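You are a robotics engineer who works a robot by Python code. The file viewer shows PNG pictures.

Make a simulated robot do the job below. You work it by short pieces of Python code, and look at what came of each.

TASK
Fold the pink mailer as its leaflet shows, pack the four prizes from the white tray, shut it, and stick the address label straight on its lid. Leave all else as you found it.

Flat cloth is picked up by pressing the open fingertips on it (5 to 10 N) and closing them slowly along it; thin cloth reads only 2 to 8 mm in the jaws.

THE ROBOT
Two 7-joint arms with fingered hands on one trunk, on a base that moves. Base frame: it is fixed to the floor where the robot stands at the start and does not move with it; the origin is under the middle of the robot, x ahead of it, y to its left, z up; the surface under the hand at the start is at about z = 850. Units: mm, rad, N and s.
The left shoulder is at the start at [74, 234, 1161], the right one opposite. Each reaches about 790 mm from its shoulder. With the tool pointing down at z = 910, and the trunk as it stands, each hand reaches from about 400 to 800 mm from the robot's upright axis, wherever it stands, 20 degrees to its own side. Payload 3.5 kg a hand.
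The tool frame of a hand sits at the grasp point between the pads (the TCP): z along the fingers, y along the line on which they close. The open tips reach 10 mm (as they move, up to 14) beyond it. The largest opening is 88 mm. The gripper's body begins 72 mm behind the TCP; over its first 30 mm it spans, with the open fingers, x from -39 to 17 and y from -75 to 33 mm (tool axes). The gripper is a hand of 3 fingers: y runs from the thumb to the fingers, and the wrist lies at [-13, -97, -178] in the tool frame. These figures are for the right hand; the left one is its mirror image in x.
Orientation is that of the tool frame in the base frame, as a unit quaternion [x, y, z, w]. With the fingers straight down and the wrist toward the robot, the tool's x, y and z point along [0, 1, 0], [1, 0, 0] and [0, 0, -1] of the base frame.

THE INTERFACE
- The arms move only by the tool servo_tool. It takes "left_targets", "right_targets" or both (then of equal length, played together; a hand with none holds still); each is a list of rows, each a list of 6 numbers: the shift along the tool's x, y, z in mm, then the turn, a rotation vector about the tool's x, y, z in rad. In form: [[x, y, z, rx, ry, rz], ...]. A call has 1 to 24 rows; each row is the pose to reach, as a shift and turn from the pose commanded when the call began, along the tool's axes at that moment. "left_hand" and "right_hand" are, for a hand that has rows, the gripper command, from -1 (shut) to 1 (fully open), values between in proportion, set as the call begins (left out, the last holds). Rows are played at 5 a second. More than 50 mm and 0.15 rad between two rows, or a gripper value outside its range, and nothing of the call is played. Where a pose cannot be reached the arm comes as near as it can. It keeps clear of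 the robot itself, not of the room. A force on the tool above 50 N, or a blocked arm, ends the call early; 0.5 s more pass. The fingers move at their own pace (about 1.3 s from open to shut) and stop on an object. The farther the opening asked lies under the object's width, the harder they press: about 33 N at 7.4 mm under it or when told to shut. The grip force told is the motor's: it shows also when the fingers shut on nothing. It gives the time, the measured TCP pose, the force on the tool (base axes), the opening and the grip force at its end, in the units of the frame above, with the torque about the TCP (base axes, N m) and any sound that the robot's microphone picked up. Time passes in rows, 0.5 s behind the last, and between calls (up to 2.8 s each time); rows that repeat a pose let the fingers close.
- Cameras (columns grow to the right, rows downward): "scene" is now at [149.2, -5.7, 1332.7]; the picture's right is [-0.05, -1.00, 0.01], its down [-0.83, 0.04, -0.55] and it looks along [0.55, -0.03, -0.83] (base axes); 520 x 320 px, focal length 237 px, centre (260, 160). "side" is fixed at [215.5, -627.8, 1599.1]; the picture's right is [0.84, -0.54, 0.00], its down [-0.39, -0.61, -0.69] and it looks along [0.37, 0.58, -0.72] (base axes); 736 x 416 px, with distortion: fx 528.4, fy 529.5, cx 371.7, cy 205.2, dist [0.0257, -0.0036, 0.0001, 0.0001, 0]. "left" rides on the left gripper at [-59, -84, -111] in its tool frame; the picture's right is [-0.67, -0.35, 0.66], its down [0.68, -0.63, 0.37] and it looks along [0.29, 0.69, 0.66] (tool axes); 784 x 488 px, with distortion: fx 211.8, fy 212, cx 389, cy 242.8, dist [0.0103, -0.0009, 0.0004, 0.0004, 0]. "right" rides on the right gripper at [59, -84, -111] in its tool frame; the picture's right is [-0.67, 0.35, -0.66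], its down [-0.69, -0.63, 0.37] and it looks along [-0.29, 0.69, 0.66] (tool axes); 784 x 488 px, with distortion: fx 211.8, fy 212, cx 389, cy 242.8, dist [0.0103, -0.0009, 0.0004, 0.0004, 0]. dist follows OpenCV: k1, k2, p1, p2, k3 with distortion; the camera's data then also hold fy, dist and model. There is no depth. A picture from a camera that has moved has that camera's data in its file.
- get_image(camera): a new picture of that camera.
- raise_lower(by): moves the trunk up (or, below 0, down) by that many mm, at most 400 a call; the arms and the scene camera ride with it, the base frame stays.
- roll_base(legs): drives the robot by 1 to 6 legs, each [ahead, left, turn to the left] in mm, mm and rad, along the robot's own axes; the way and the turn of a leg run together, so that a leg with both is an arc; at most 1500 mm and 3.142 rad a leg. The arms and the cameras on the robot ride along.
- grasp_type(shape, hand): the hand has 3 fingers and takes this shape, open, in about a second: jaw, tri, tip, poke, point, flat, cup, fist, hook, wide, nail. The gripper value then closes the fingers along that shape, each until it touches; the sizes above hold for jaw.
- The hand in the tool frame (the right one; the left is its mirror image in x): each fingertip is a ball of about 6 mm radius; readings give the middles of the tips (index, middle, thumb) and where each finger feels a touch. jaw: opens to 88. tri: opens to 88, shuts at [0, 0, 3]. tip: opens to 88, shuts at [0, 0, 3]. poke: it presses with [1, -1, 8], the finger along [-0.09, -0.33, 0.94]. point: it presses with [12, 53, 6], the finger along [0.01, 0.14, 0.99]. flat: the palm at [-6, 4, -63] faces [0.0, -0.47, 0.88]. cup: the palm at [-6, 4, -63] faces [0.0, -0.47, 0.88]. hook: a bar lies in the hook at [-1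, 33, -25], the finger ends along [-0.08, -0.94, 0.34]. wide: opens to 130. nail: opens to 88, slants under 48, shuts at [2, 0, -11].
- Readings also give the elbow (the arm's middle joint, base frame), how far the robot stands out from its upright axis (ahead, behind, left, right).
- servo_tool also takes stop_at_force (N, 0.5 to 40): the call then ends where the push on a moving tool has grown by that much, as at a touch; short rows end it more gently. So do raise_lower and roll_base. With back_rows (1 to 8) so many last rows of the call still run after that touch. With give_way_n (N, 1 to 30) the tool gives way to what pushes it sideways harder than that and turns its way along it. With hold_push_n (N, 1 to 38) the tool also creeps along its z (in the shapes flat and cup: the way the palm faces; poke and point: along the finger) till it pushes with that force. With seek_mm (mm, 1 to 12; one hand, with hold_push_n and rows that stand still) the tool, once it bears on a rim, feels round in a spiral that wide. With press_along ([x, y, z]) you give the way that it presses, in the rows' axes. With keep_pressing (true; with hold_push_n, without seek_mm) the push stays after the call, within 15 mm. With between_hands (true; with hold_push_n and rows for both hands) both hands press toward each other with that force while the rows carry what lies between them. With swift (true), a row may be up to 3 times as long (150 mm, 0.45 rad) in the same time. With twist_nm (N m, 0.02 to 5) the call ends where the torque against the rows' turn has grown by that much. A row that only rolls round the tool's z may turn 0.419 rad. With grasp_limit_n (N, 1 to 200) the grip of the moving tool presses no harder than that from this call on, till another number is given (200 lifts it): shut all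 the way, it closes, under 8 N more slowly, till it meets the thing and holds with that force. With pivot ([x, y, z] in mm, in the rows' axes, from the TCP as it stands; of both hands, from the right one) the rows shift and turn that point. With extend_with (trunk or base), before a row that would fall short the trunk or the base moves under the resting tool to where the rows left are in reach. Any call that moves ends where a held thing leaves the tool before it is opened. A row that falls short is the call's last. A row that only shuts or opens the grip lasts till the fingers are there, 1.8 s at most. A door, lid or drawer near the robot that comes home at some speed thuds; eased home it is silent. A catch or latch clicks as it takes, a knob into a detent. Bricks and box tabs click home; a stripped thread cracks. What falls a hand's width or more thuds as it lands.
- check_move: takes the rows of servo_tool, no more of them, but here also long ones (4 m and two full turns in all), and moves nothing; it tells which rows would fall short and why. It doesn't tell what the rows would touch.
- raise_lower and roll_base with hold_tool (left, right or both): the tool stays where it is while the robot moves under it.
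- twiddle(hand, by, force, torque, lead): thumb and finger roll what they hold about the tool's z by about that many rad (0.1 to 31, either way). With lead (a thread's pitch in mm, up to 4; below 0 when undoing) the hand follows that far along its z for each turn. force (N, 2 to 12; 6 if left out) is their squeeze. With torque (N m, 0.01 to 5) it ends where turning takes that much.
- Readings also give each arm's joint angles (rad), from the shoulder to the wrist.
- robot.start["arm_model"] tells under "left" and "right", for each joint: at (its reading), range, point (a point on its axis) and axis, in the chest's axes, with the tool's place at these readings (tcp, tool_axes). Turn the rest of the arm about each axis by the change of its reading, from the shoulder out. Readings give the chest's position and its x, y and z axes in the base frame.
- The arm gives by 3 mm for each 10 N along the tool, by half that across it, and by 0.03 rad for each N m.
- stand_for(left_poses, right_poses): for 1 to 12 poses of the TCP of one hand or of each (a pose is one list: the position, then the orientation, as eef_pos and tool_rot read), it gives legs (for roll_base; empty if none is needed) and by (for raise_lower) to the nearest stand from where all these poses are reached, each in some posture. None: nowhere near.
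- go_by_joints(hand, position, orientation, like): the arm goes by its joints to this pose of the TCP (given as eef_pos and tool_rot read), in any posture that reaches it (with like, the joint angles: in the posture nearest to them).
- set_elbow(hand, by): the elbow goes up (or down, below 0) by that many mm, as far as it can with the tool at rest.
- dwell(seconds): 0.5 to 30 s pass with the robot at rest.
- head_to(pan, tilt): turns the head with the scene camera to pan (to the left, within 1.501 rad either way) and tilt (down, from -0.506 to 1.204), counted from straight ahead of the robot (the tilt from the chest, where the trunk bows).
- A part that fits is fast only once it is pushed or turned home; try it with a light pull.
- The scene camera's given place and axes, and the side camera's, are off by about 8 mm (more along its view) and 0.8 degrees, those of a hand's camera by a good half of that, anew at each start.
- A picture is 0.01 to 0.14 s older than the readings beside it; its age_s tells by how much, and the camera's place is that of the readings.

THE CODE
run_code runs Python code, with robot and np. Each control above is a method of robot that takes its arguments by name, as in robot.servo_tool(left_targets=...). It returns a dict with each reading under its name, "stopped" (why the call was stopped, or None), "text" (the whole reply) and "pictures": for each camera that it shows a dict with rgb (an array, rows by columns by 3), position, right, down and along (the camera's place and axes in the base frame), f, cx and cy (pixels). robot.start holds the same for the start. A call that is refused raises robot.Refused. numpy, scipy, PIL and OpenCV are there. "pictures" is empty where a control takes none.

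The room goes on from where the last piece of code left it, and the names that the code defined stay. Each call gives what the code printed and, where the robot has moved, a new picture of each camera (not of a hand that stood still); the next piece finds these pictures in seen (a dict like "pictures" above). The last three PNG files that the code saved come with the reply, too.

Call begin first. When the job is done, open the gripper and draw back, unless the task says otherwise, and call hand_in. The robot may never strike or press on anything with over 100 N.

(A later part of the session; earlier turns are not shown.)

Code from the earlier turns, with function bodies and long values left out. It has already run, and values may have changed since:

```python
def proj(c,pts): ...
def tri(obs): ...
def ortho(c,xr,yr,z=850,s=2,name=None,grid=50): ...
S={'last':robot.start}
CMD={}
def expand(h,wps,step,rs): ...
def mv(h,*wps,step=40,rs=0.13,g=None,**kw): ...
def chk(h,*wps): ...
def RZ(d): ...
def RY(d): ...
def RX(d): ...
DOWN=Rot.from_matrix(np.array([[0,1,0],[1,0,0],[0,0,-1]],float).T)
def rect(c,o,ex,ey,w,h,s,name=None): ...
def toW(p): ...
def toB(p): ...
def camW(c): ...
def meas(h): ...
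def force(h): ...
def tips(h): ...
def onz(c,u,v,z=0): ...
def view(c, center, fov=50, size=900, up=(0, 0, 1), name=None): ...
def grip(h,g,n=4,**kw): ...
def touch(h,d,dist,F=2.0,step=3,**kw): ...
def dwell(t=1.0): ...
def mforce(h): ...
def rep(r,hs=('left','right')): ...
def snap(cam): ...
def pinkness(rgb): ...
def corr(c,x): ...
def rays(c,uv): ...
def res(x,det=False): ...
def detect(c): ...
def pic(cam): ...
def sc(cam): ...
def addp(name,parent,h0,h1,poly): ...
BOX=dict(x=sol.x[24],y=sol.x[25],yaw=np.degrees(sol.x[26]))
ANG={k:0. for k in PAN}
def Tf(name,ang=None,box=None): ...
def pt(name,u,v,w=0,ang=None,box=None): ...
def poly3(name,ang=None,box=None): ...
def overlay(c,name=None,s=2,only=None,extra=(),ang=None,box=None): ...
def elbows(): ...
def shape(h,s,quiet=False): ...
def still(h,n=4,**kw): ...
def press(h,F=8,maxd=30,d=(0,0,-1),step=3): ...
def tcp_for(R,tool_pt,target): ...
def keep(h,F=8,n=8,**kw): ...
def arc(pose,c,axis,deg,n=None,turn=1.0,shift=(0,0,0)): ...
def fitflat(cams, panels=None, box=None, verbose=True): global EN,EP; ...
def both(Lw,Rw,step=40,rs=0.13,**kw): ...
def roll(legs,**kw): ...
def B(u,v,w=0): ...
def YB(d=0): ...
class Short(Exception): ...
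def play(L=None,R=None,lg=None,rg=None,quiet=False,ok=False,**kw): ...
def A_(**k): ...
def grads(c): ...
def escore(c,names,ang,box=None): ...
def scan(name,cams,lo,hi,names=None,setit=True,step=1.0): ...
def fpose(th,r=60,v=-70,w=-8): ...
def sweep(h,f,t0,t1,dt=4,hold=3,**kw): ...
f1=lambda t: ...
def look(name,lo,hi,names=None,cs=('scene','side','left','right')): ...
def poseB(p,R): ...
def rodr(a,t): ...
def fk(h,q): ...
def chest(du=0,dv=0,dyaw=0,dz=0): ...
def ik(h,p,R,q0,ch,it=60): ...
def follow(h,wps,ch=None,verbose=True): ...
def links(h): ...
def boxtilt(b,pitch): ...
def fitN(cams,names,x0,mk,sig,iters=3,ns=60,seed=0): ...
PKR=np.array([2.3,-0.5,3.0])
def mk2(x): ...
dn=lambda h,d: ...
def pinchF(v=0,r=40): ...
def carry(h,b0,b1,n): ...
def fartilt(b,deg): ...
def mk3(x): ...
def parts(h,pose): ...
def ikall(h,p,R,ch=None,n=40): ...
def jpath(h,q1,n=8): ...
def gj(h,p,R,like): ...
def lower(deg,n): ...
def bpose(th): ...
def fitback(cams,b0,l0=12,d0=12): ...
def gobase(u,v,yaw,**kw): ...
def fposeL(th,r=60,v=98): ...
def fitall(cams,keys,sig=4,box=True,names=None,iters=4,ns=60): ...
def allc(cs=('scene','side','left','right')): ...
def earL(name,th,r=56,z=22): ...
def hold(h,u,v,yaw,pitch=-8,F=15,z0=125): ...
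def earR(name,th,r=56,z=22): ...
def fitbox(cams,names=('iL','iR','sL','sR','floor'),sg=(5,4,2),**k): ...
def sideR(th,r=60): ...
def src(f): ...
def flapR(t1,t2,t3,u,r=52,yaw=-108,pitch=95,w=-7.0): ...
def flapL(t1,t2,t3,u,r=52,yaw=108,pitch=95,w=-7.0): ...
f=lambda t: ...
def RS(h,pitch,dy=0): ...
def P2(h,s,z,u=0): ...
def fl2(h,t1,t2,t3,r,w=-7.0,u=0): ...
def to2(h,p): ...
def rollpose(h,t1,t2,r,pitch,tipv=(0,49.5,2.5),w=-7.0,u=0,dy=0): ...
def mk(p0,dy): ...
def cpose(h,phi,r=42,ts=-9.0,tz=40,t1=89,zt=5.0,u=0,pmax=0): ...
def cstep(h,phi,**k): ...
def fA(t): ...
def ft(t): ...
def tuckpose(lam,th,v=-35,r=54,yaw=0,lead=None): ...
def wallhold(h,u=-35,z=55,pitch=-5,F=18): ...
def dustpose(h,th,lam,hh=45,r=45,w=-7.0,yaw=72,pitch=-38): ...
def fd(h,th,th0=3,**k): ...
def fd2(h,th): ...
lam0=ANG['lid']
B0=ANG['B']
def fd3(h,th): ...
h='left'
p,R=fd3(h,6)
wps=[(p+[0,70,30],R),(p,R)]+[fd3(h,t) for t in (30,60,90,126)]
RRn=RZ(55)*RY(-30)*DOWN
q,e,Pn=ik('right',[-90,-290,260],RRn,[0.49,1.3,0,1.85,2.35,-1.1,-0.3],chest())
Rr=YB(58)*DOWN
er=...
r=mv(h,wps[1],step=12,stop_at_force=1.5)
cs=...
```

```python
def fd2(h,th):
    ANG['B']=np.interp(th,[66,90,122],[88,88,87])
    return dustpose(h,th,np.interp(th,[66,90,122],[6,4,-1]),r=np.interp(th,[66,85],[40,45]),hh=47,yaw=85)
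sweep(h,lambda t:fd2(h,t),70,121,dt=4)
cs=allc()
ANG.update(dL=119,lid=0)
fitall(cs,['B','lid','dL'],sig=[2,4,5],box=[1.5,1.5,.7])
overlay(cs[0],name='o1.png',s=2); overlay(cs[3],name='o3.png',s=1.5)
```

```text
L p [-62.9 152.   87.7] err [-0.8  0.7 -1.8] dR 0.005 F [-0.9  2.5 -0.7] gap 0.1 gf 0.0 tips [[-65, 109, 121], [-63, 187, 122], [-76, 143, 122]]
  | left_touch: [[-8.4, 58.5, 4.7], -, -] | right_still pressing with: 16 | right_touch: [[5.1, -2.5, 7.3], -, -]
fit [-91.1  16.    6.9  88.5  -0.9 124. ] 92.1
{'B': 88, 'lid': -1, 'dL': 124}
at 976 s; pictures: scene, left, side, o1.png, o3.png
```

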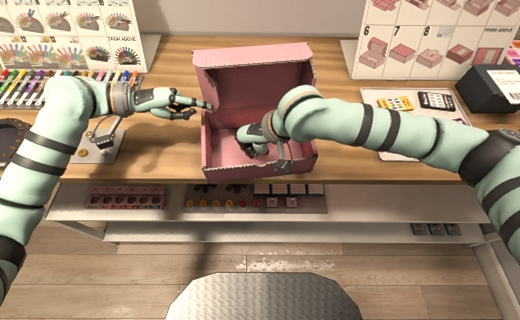

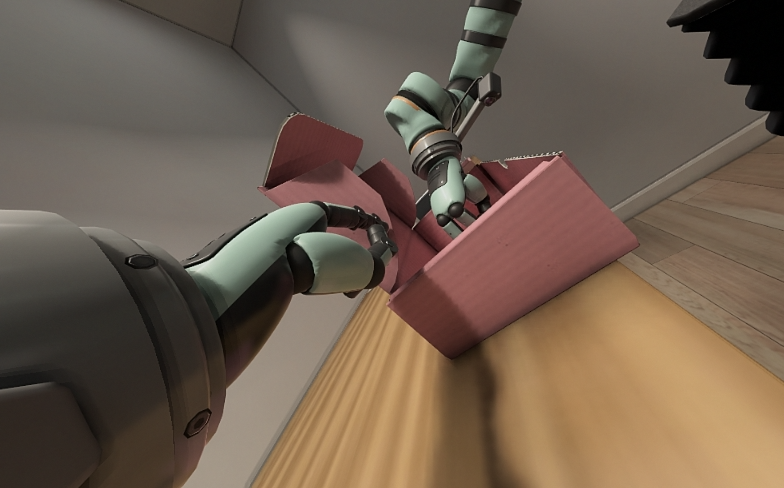

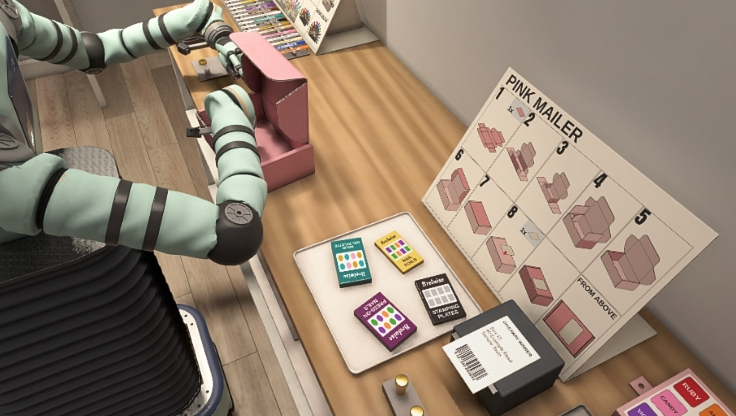

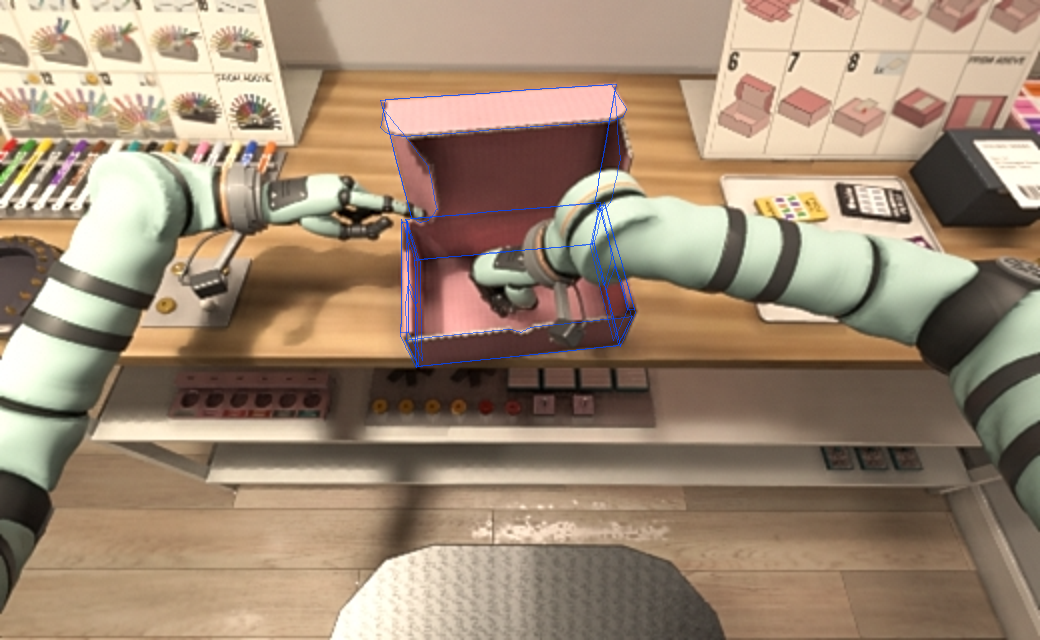

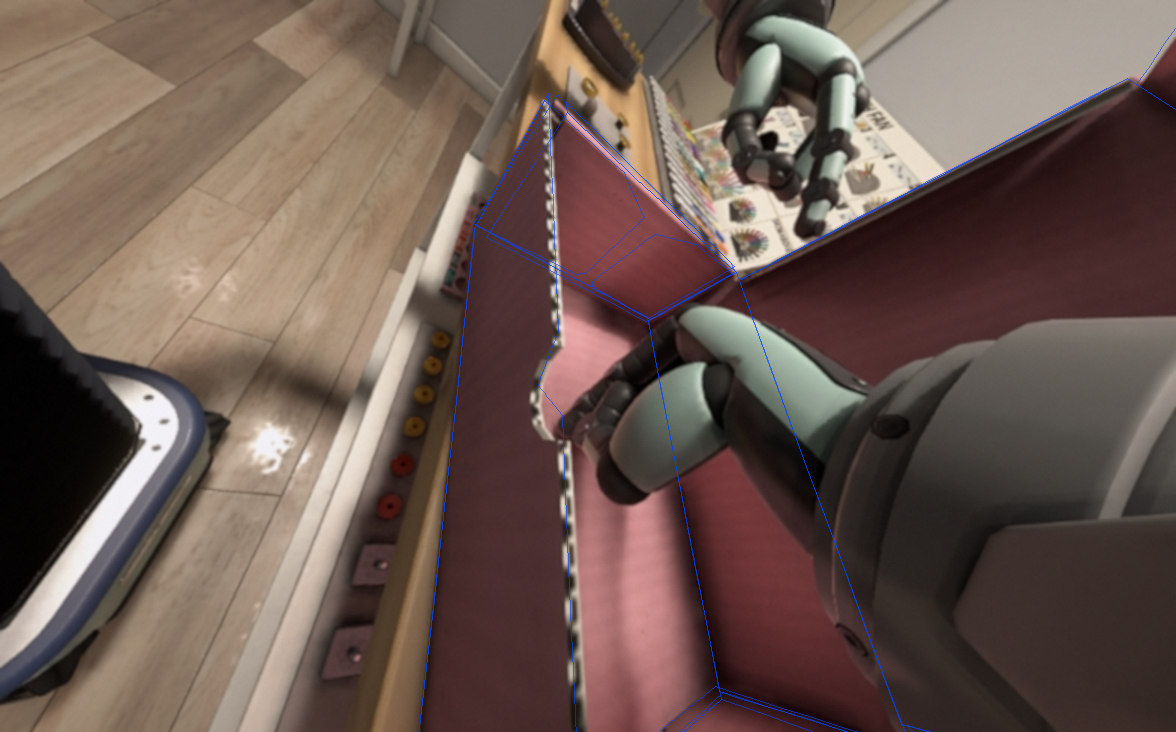

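```python
ANG['B']=88
mv(h,dustpose(h,100,0,hh=47,yaw=85),dustpose(h,75,0,hh=47,yaw=85),step=8,quiet=True)
p,R=CMD[h]; mv(h,(p+[-20,50,10],R),(p+[-90,50,70],YB(-80)*RY(-15)*DOWN),quiet=True)
shape('left','jaw',quiet=True)
p,R=CMD['right']; mv('right',(p+[0,0,30],R),(p+[-25,0,110],R),([-150,-200,190],YB(50)*RY(-5)*DOWN),([-60,-330,200],RZ(30)*DOWN),step=30,quiet=True)
shape('right','jaw',quiet=True)
R=RS('left',-5)
mv('left',(tcp_for(R,[0,0,3],P2('left',4,120,-35)),R),g=-0.1,quiet=True)
mv('left',(tcp_for(R,[0,0,3],P2('left',4,55,-35)),R),step=20,quiet=True)
grip('left',-1,n=5,grasp_limit_n=18,quiet=True)
ps=carry('left',dict(BOX),dict(BOX,x=-62,y=10,yaw=-1),10)
play(L=ps+[ps[-1]]*2)
cs=allc()
BOX.update(x=-62,y=10,yaw=-1); ANG.update(dL=90,dR=90,lid=-3)
fitall(cs,['B','lid','tuck','dL','dR'],sig=[2,3,2,3,3],box=[4,3,2.5])
fitall(cs,['B','lid','tuck','dL','dR','F'],sig=2,box=[1,1,.5])
overlay(cs[0],name='o1.png',s=2)
```

```text
L p [-94.1 122.2  56.5] err [ 0.4  0.5 -0.7] dR 0.006 F [-0.5 -0.5  1.6] gap 1.2 gf 17.6 tips [[-98, 118, 53], [-85, 117, 54], [-93, 135, 54]]
  | left_touch: [[-5.2, 0.3, 3.1], [10.2, 0.8, 2.1], [0.2, -8.4, 2.0]]
fit [-68.4  10.8  -4.8  87.8  -0.2  82.3  84.4  96.2] 98.5
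{'B': 88, 'lid': 0, 'tuck': 82, 'dL': 84, 'dR': 96}
fit [-68.4  10.5  -4.9  87.9   0.   83.1  87.   97.1  85.6] 99.7
{'B': 88, 'lid': 0, 'tuck': 83, 'dL': 87, 'dR': 97, 'F': 86}
at 996 s; pictures: scene, right, left, side, o1.png
```

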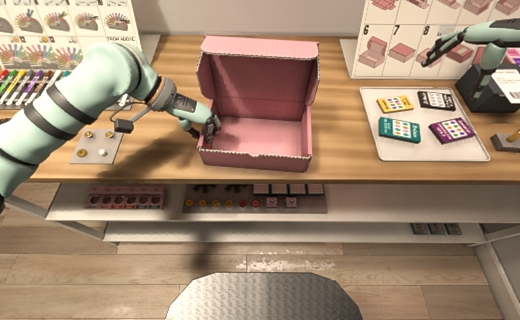

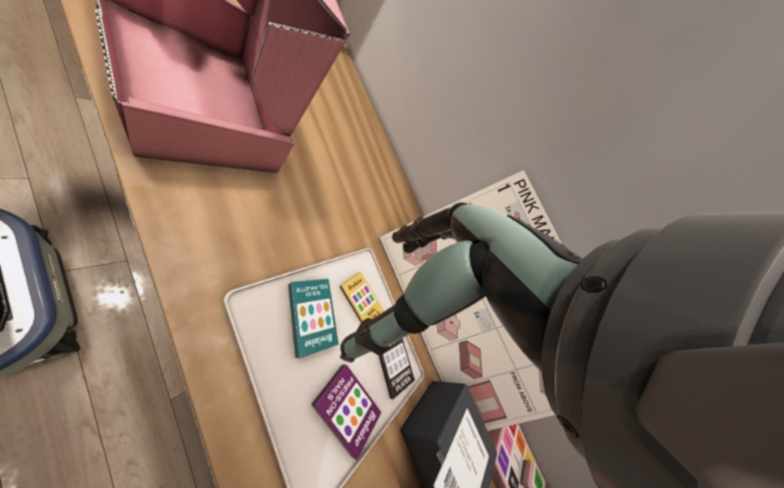

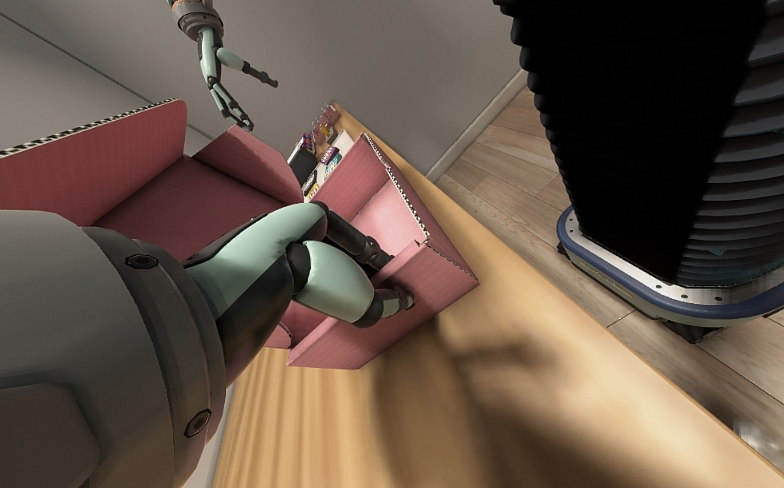

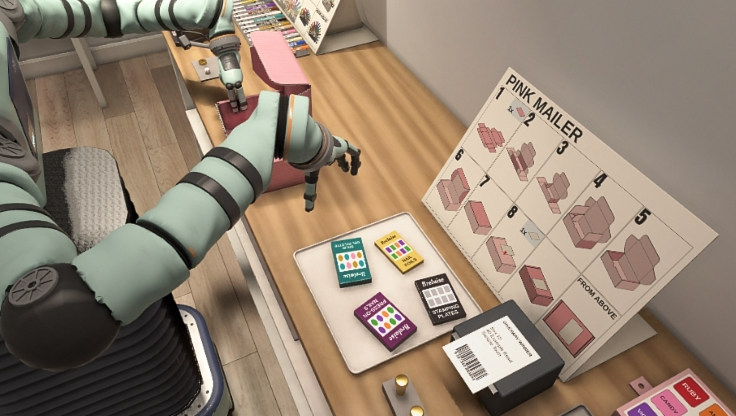

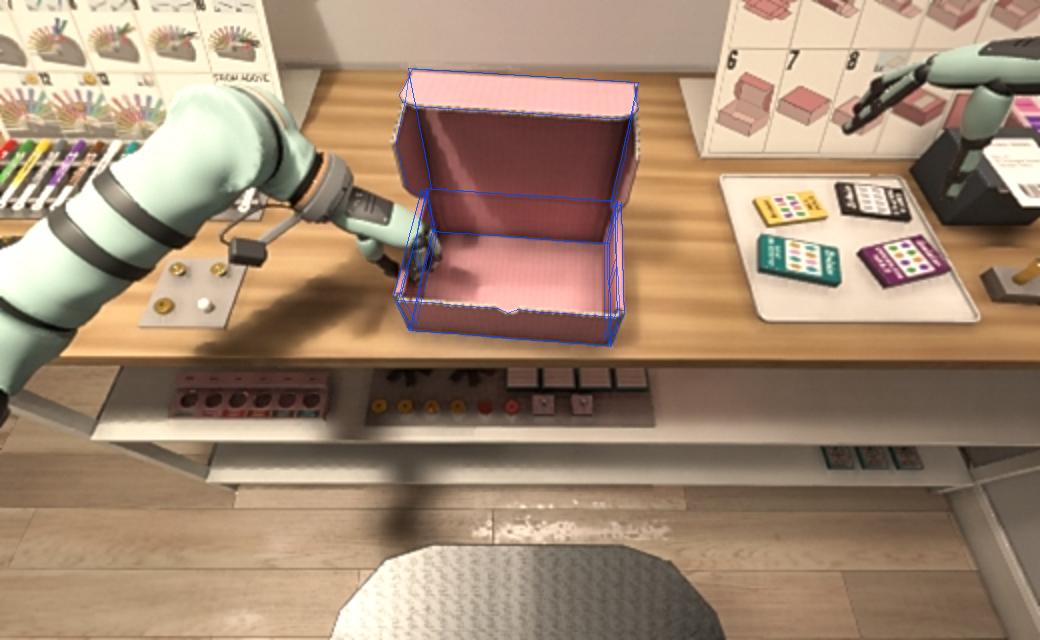

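```python
r=grip('left',0,n=4)
p,R=CMD['left']; mv('left',(p+[0,0,70],R),(p+[-50,60,130],R),quiet=True)
Rv=RZ(0)*RY(15)*DOWN
mv('right',([-20,-450,150],Rv),quiet=True)
cs=allc()
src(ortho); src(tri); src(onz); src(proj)
ortho(cs[3],(-130,150),(-560,-260),z=15,s=3,name='a.png')
ortho(cs[1],(-130,150),(-560,-260),z=15,s=3,name='b.png')
ortho(cs[0],(-130,150),(-560,-260),z=15,s=3,name='c.png')
```

```text
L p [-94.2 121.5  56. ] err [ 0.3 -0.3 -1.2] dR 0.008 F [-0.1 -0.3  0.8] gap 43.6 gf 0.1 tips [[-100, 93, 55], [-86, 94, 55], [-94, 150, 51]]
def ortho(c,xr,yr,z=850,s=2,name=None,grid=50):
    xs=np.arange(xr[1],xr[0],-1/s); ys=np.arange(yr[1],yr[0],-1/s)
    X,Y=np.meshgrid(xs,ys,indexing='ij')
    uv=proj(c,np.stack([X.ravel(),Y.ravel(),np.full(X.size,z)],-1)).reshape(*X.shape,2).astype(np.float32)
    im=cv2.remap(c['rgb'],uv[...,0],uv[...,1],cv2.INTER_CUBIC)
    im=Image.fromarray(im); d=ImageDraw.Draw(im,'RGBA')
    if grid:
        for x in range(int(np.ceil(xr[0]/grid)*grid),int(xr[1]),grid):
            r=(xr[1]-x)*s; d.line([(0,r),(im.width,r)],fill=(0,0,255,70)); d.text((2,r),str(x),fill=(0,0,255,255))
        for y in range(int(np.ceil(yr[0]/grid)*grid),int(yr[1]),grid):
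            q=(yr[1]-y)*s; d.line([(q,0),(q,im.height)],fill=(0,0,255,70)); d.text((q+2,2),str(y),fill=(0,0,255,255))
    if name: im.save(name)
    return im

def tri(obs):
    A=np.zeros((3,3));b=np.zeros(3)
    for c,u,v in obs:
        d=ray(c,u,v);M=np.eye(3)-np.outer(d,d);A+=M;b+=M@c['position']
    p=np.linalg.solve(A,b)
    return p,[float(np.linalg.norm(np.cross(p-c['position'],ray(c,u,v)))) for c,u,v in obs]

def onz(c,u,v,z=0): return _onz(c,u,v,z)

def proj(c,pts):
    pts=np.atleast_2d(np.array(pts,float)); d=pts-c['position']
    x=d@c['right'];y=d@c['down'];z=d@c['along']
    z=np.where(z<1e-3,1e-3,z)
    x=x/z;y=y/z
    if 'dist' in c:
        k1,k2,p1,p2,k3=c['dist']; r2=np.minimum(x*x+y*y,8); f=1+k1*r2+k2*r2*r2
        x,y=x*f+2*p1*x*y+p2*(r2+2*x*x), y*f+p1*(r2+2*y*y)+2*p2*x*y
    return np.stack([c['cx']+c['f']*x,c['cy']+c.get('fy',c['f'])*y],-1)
at 1004 s; pictures: scene, right, left, side, a.png, b.png, c.png
```

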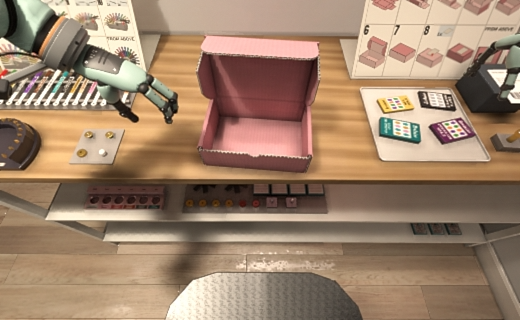

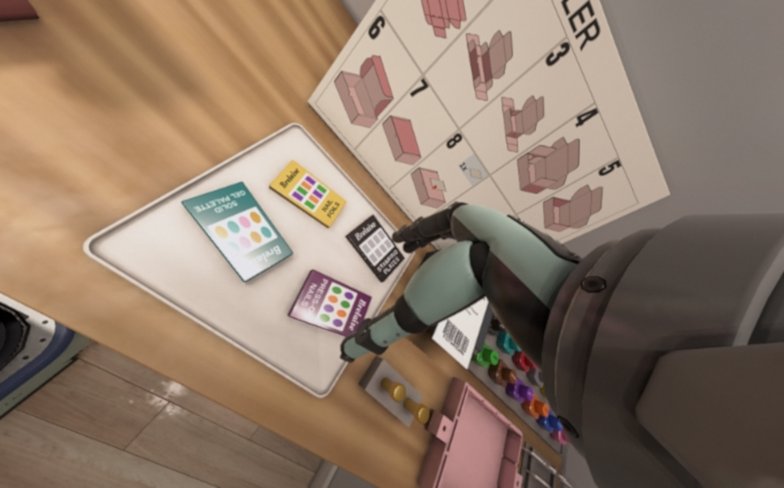

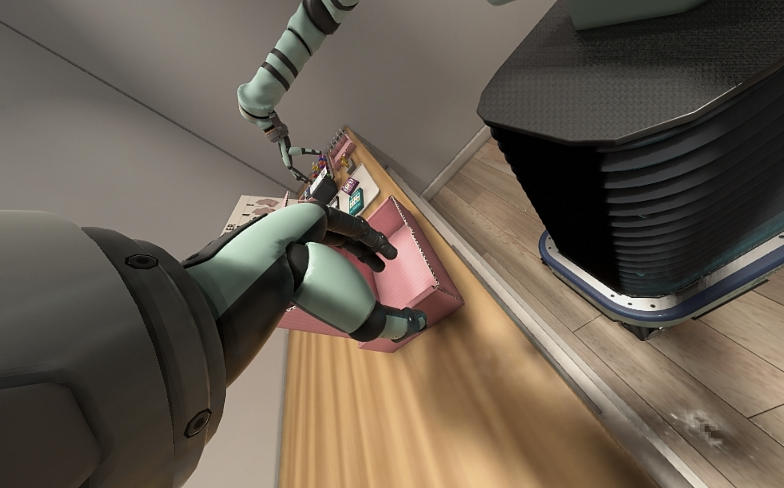

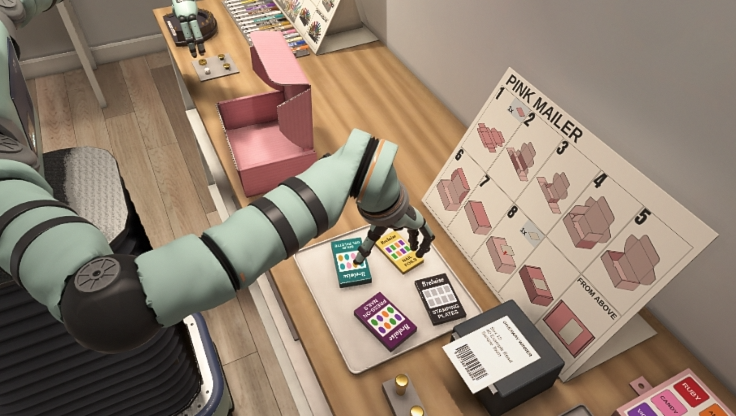

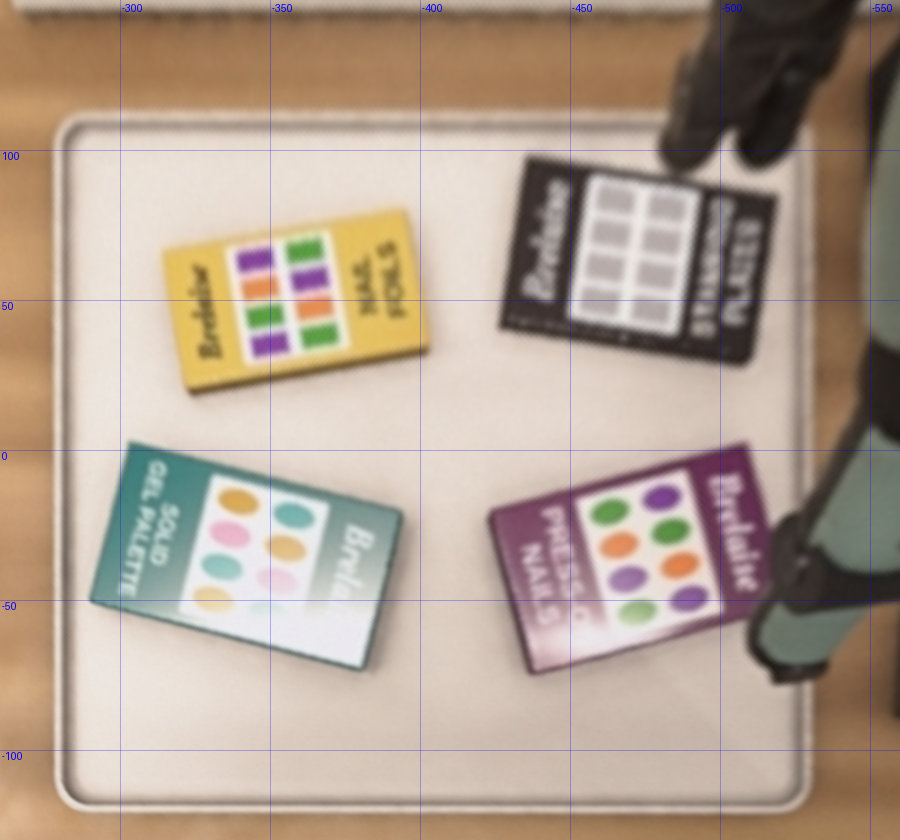

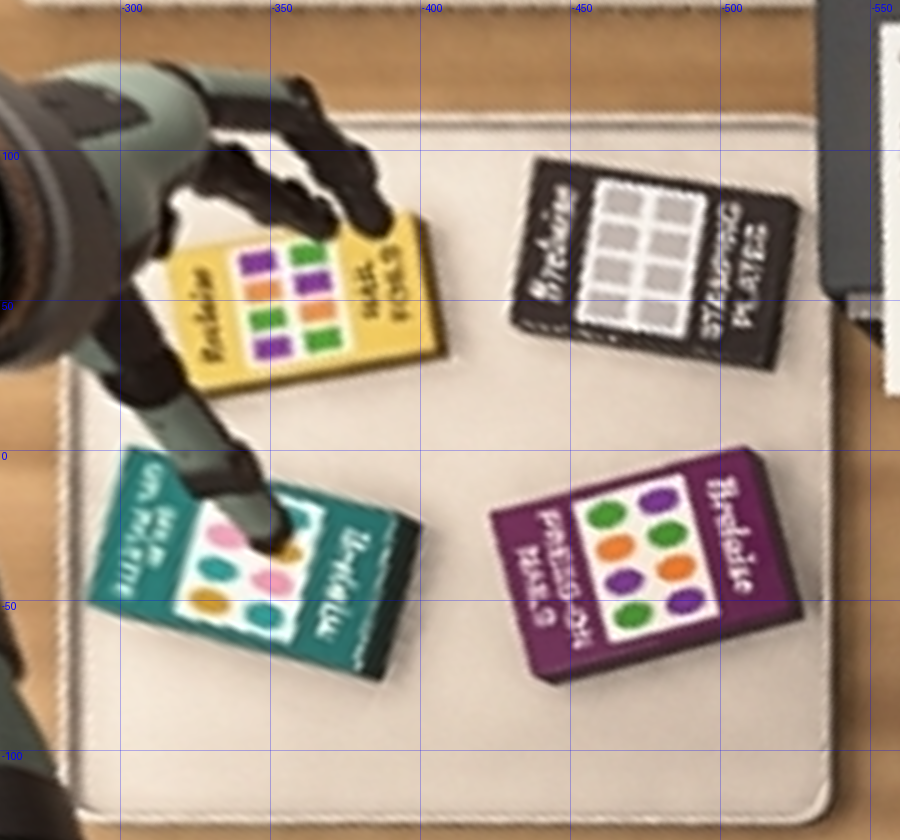

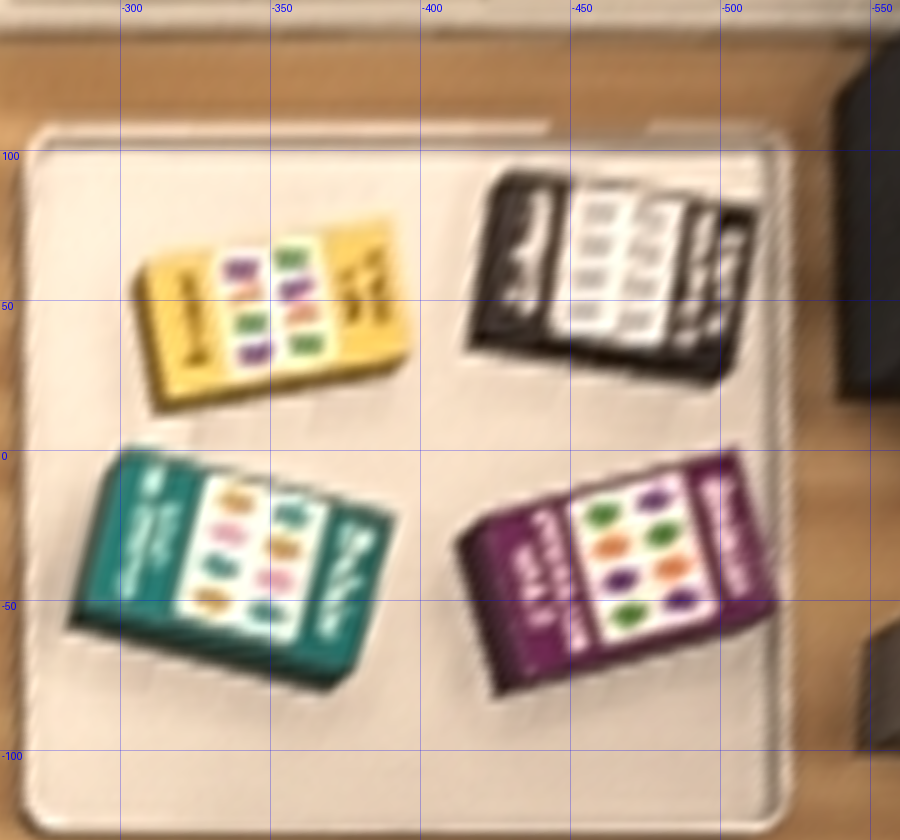

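```python
PR={'teal':(-35.4,-342.3,-14,55),'purple':(-36,-473,15,56),'black':(67,-474.5,-9,56),'yellow':(52,-358.5,9.5,48)}
h='right'
def gval(gap): return gap/44-1
def above(n,z,extra=14,du=0,dv=0):
    u,v,yaw,w=PR[n]; R=RZ(yaw)*DOWN
    return tcp_for(R,[-1,0,0],np.array([u,v,z])+RZ(yaw).apply([du,dv,0])),R
def place_wps(z,u=10):
    R=YB(0)*DOWN
    return [(B(-60,-190,125),R),(B(-62,0,112),R),(B(u-8,0,100),R),(tcp_for(R,[-1,0,0],B(u,0,z)),R)]
fitall(cs,['B','lid','tuck','dL','dR','F'],sig=1.5,box=[1,1,.5])
er=follow(h,[above('teal',60),above('teal',12),above('teal',120)]+place_wps(12)+[above('black',120),above('black',12)])
mv(h,above('teal',60),g=gval(55+14),quiet=True)
mv(h,above('teal',28),step=10)
cs=allc()
ortho(cs[3],(-110,60),(-430,-260),z=15,s=4,name='a.png')
ortho(cs[1],(-110,60),(-430,-260),z=15,s=4,name='b.png')
print(S['last']['right_fingertips'])
```

```text
fit [-69.5  11.8  -5.2  88.6   0.3  78.3  86.8  97.6  85.6] 93.8
{'B': 89, 'lid': 0, 'tuck': 78, 'dL': 87, 'dR': 98, 'F': 86}
  r err 0 q [0.94, 1.43, -0.95, 2.01, 1.23, -1.32, 1.6] elbow [-350. -511.  289.] wrist [-132. -330.  238.]
  r err 0 q [0.87, 1.36, -0.98, 1.95, 1.08, -1.25, 1.62] elbow [-347. -507.  262.] wrist [-132. -330.  190.]
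  r err 0 q [1.05, 1.5, -0.91, 2.03, 1.41, -1.42, 1.57] elbow [-354. -512.  318.] wrist [-132. -330.  298.]
  r err 2 q [0.82, 0.8, -0.49, 2.47, 1.9, -2.8, 2.45] elbow [-286. -414.  150.] wrist [-242. -176.  303.]
  r err 0 q [1.29, 0.38, -1.01, 2.06, 1.85, -2.79, 2.84] elbow [-193. -257.  199.] wrist [-229.   14.  290.]
  r err 0 q [0.95, 0.06, -0.6, 1.85, 1.2, -2.73, 2.1] elbow [-256. -199.  101.] wrist [-165.    8.  278.]
  r err 0 q [0.9, 0.21, -0.82, 1.75, 0.92, -2.22, 1.93] elbow [-260. -242.   92.] wrist [-157.    8.  190.]
  r err 0 q [0.84, 1.02, -0.15, 1.27, 1.34, -1.57, 0.68] elbow [-303. -464.  206.] wrist [ -31. -471.  298.]
  r err 0 q [0.72, 0.9, -0.18, 1.18, 1.17, -1.3, 0.54] elbow [-316. -449.  160.] wrist [ -31. -471.  190.]
R p [ -33.6 -343.6   25.9] err [ 1.6 -2.2 -2.1] dR 0.006 F [ 0.2 -0.1 -0.7] gap 69.6 gf 0.1 tips [[7, -349, 23], [4, -363, 22], [-73, -334, 23]]
[[4.9, 40.6, 3.2], [-9.6, 41.0, 3.9], [-0.3, -40.8, 3.1]]
at 1008 s; pictures: scene, right, side, a.png, b.png
```

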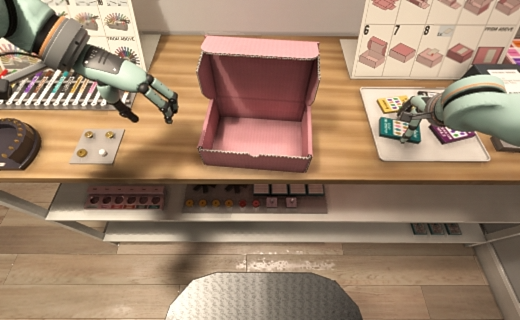

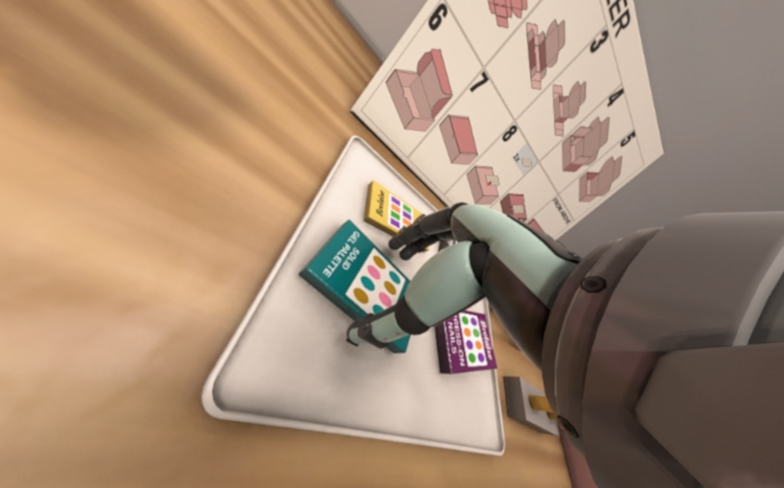

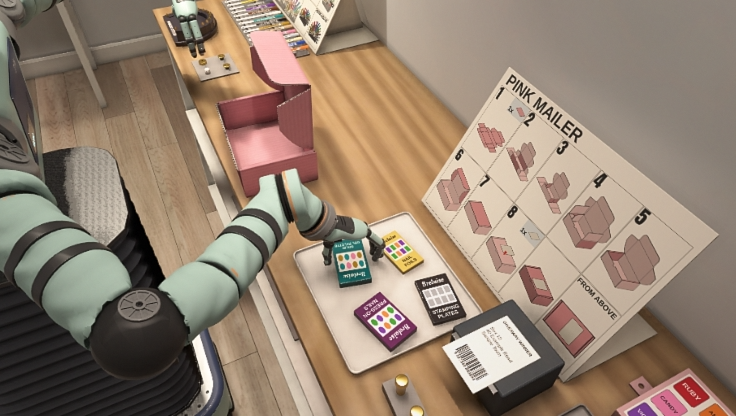

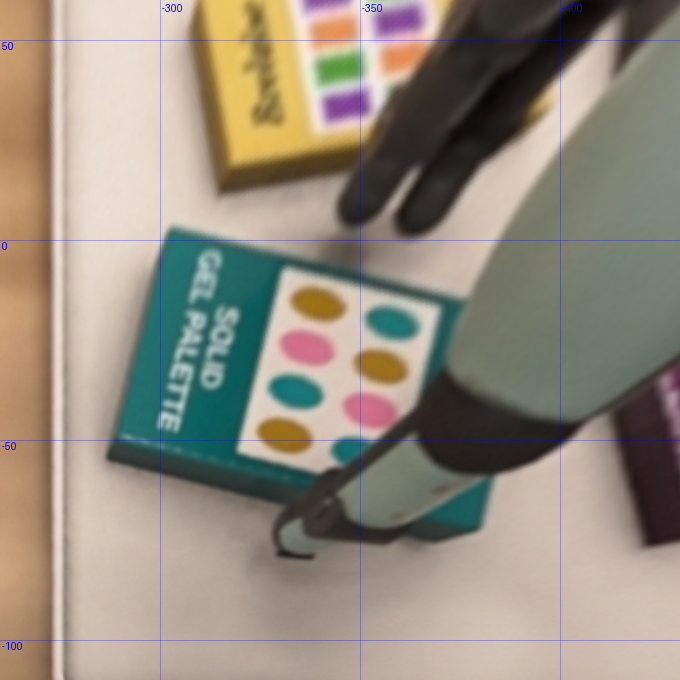

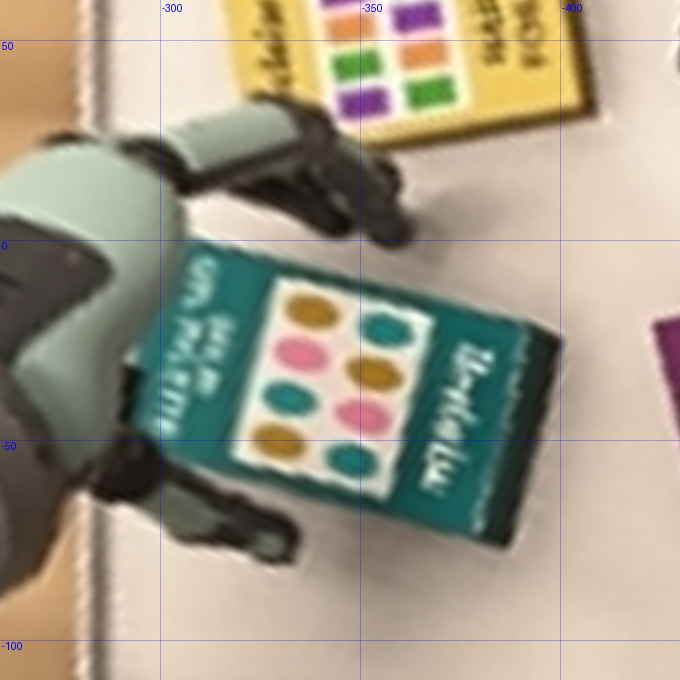

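```python
def place_wps(z,u=10,yaw=6):
    return [(B(-58,-190,125),YB(25)*DOWN),(B(-58,-20,112),YB(22)*DOWN),(B(u-8,0,100),YB(yaw+2)*DOWN),(tcp_for(YB(yaw)*DOWN,[-1,0,0],B(u,0,z)),YB(yaw)*DOWN)]
def pick(n,F=10,**k):
    mv(h,above(n,19,**k),step=5,quiet=True)
    r=touch(h,[0,0,-1],12,F=2,step=1.5,quiet=True); z=meas(h)[0][2]; print('touch z',z,r['stopped'],r.get('right_touch'))
    p,R=CMD[h]; p=above(n,z+1.5,**k)[0]; mv(h,(p,R),(p,R),quiet=True)
    r=grip(h,-1,n=5,grasp_limit_n=F); ZP[n]=meas(h)[0][2]
    mv(h,(p+[0,0,16],R),step=6,quiet=True); r=mv(h,(p+[0,0,60],R),step=15)
    return r
ZP={}
pick('teal')
chk(h,above('teal',120),*place_wps(14))
```

```text
touch z 13.200000000000045 stopped in row 6 (right hand): the force on the tool changed by as much as was asked; the commanded pose now lies on the row's line, as far along as the tool got None
R p [ -34.  -340.7   15.3] err [0.6 0.3 0.3] dR 0.003 F [-0.  -0.   0.1] gap 51.4 gf 9.8 tips [[-4, -343, 13], [-6, -356, 12], [-66, -334, 12]]
  | right_touch: [[5.2, 26.3, 2.8], [-8.6, 26.4, 2.8], [-0.3, -29.5, 2.6]]
R p [ -36.3 -340.3   75. ] err [-1.1  1.   0.3] dR 0.006 F [-0.7 -0.1 -1.2] gap 51.3 gf 10.2 tips [[-6, -343, 73], [-8, -356, 72], [-68, -333, 71]]
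  | right_touch: [[5.5, 26.8, 3.3], [-9.5, 27.6, 3.6], [-0.5, -29.5, 2.8]]
every row is in reach
right fingertips at the last pose, as now bent (base frame): [[545.0, 225.0, 861.0], [545.0, 211.0, 861.0], [482.0, 226.0, 861.0]]
at 1015 s; pictures: scene, right, side
```

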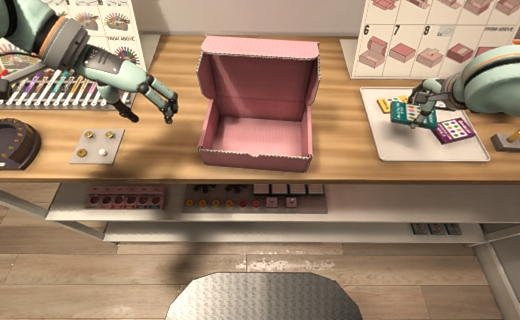

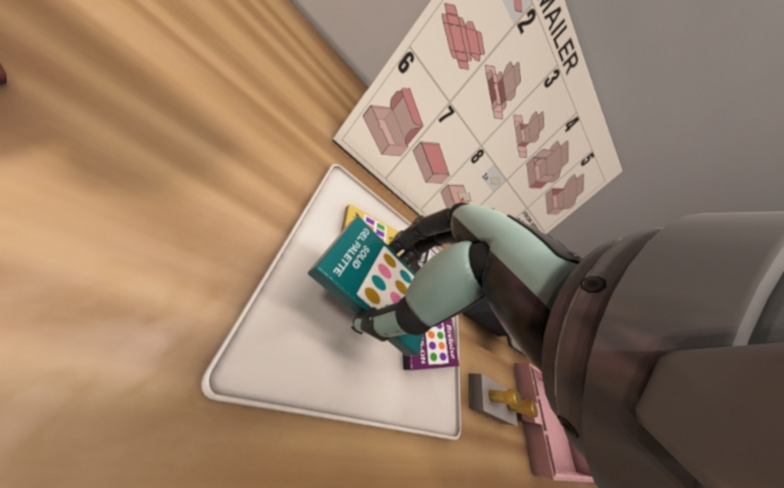

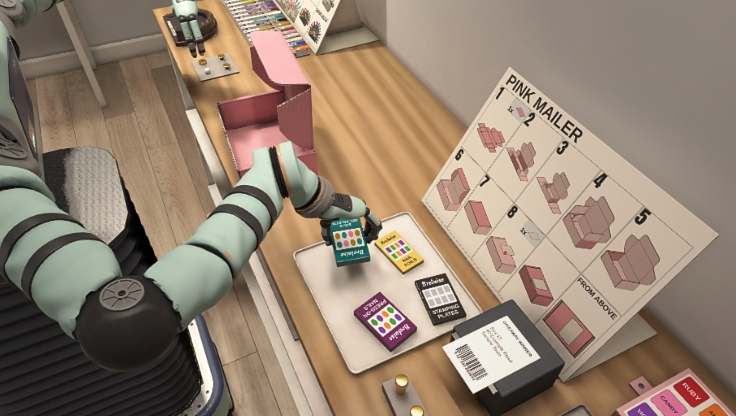

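```python
def place(n,ztop,u=10,yaw=6,w=None):
    z=ztop+ZP[n]-3.5
    W_=place_wps(z+12,u,yaw); p,R=CMD[h]
    mv(h,(np.r_[p[:2],125],R),*W_[:3],step=25,rs=.1,quiet=True)
    print('gap',S['last']['right_finger_gap']); elbows()
    r=mv(h,W_[3],step=12,stop_at_force=2,quiet=True)
    if r['stopped']: rep(r); return r
    r=touch(h,[0,0,-1],20,F=1.5,step=1.5,quiet=True); print('set down at',meas(h)[0][2],'expected',z,r['stopped'])
    r=grip(h,gval(PR[n][3]+12),n=4)
    p,R=CMD[h]; mv(h,(p+[0,0,25],R),step=8,quiet=True)
    mv(h,W_[2],W_[1],step=25,quiet=True)
    return r
place('teal',1.8)
```

```text
gap 51.3
elbows [-317.5  489.9  259.1] [-182.3 -294.8  272.2] jL [0.902, 1.25, -0.417, 2.065, 2.464, -1.583, -0.157] jR [1.492, 0.569, -1.222, 1.918, 1.454, -1.974, 2.197]
set down at 14.399999999999977 expected 13.599999999999955 stopped in row 10 (right hand): the force on the tool changed by as much as was asked; the commanded pose now lies on the row's line, as far along as the tool got
R p [-59.4  11.4  14.5] err [0.  0.  0.1] dR 0.000 F [-0. -0.  0.] gap 67.8 gf 0.0 tips [[-20, 17, 12], [-20, 2, 10], [-100, 10, 12]]
at 1031 s; pictures: scene, right, side
```

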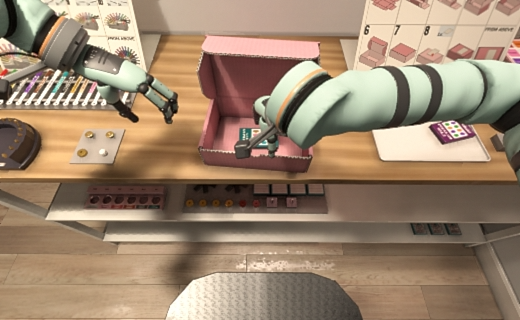

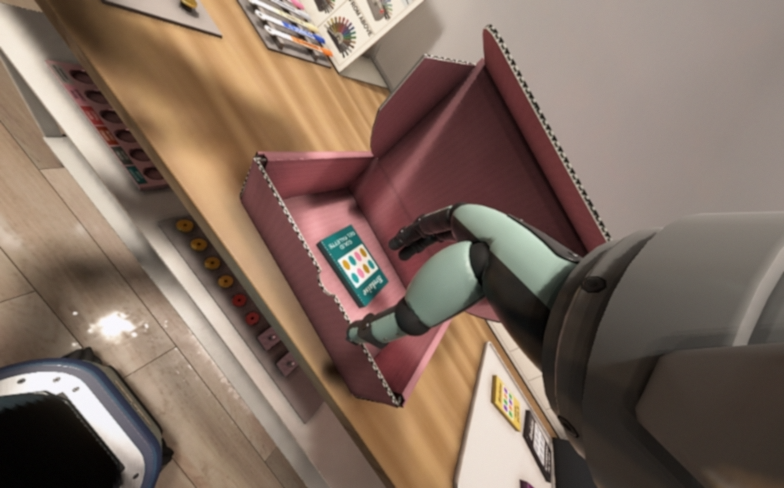

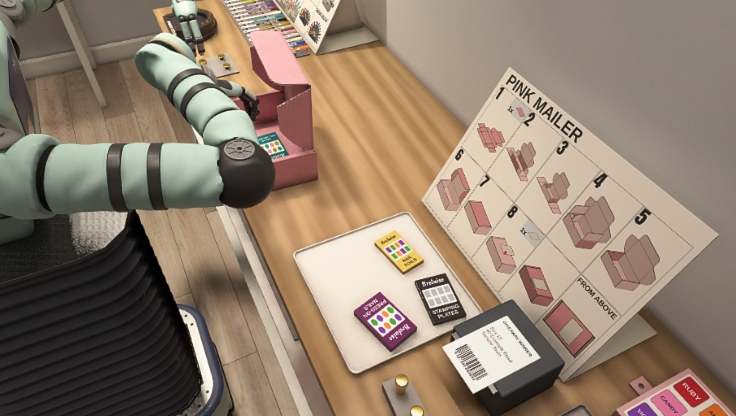

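```python
mv(h,place_wps(14)[0],above('purple',110),above('purple',30),g=gval(56+14),step=30,quiet=True)
cs=allc()
ortho(cs[3],(-110,60),(-550,-390),z=15,s=4,name='a.png')
r=pick('purple')
if 48<r['right_finger_gap']<58: place('purple',1.8+12)
```

```text
touch z 14.600000000000023 stopped in row 5 (right hand): the force on the tool changed by as much as was asked; the commanded pose now lies on the row's line, as far along as the tool got None
R p [ -36.2 -472.9   15.5] err [-0.  -0.5 -0.4] dR 0.000 F [-0.1  0.1 -0.2] gap 53.2 gf 9.9 tips [[-7, -461, 12], [-3, -474, 12], [-67, -482, 12]]
  | right_touch: [[4.9, 29.0, 4.4], [-8.5, 27.7, 4.5], [-0.1, -29.5, 2.9]]
R p [ -35.9 -470.1   75.5] err [ 0.3  2.  -0.6] dR 0.000 F [-0.4  0.4  0.2] gap 52.6 gf 10.2 tips [[-7, -457, 73], [-3, -470, 72], [-67, -480, 74]]
  | right_touch: [[5.6, 28.2, 3.1], [-8.9, 28.7, 3.1], [-1.9, -28.5, 1.3]]
gap 52.3
elbows [-317.6  490.8  257.5] [-180.1 -293.   272.9] jL [0.902, 1.25, -0.417, 2.065, 2.464, -1.583, -0.157] jR [1.491, 0.567, -1.218, 1.915, 1.45, -1.976, 2.192]
set down at 28.600000000000023 expected 25.8 stopped in row 8 (right hand): the force on the tool changed by as much as was asked; the commanded pose now lies on the row's line, as far along as the tool got
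R p [-59.6  12.3  28.7] err [-0.1 -0.   0.1] dR 0.000 F [-0.   0.1  0.1] gap 68.2 gf 0.0 tips [[-20, 18, 26], [-19, 4, 25], [-101, 12, 26]]
at 1059 s; pictures: scene, side, a.png
```

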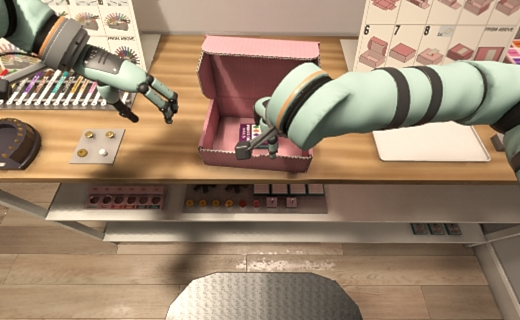

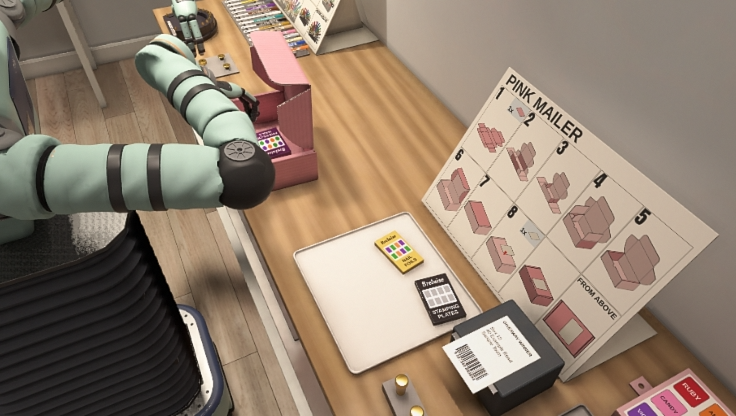

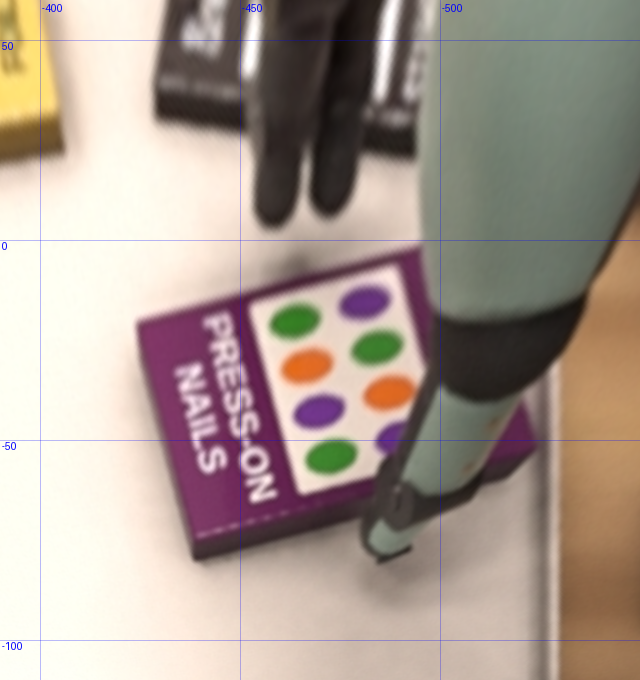

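```python
mv(h,place_wps(14)[0],above('black',110),above('black',32,du=-3),g=gval(56+12),step=30,quiet=True)
cs=allc()
ortho(cs[3],(0,140),(-550,-400),z=11,s=5,name='a.png',grid=20)
ortho(cs[1],(0,140),(-550,-400),z=11,s=5,name='b.png',grid=20)
print(tips(h))
```

```text
[[ 105.6 -473.9   28. ]
 [ 103.5 -488.3   26.7]
 [  24.5 -465.9   28.1]]
at 1065 s; pictures: scene, right, side, a.png, b.png
```

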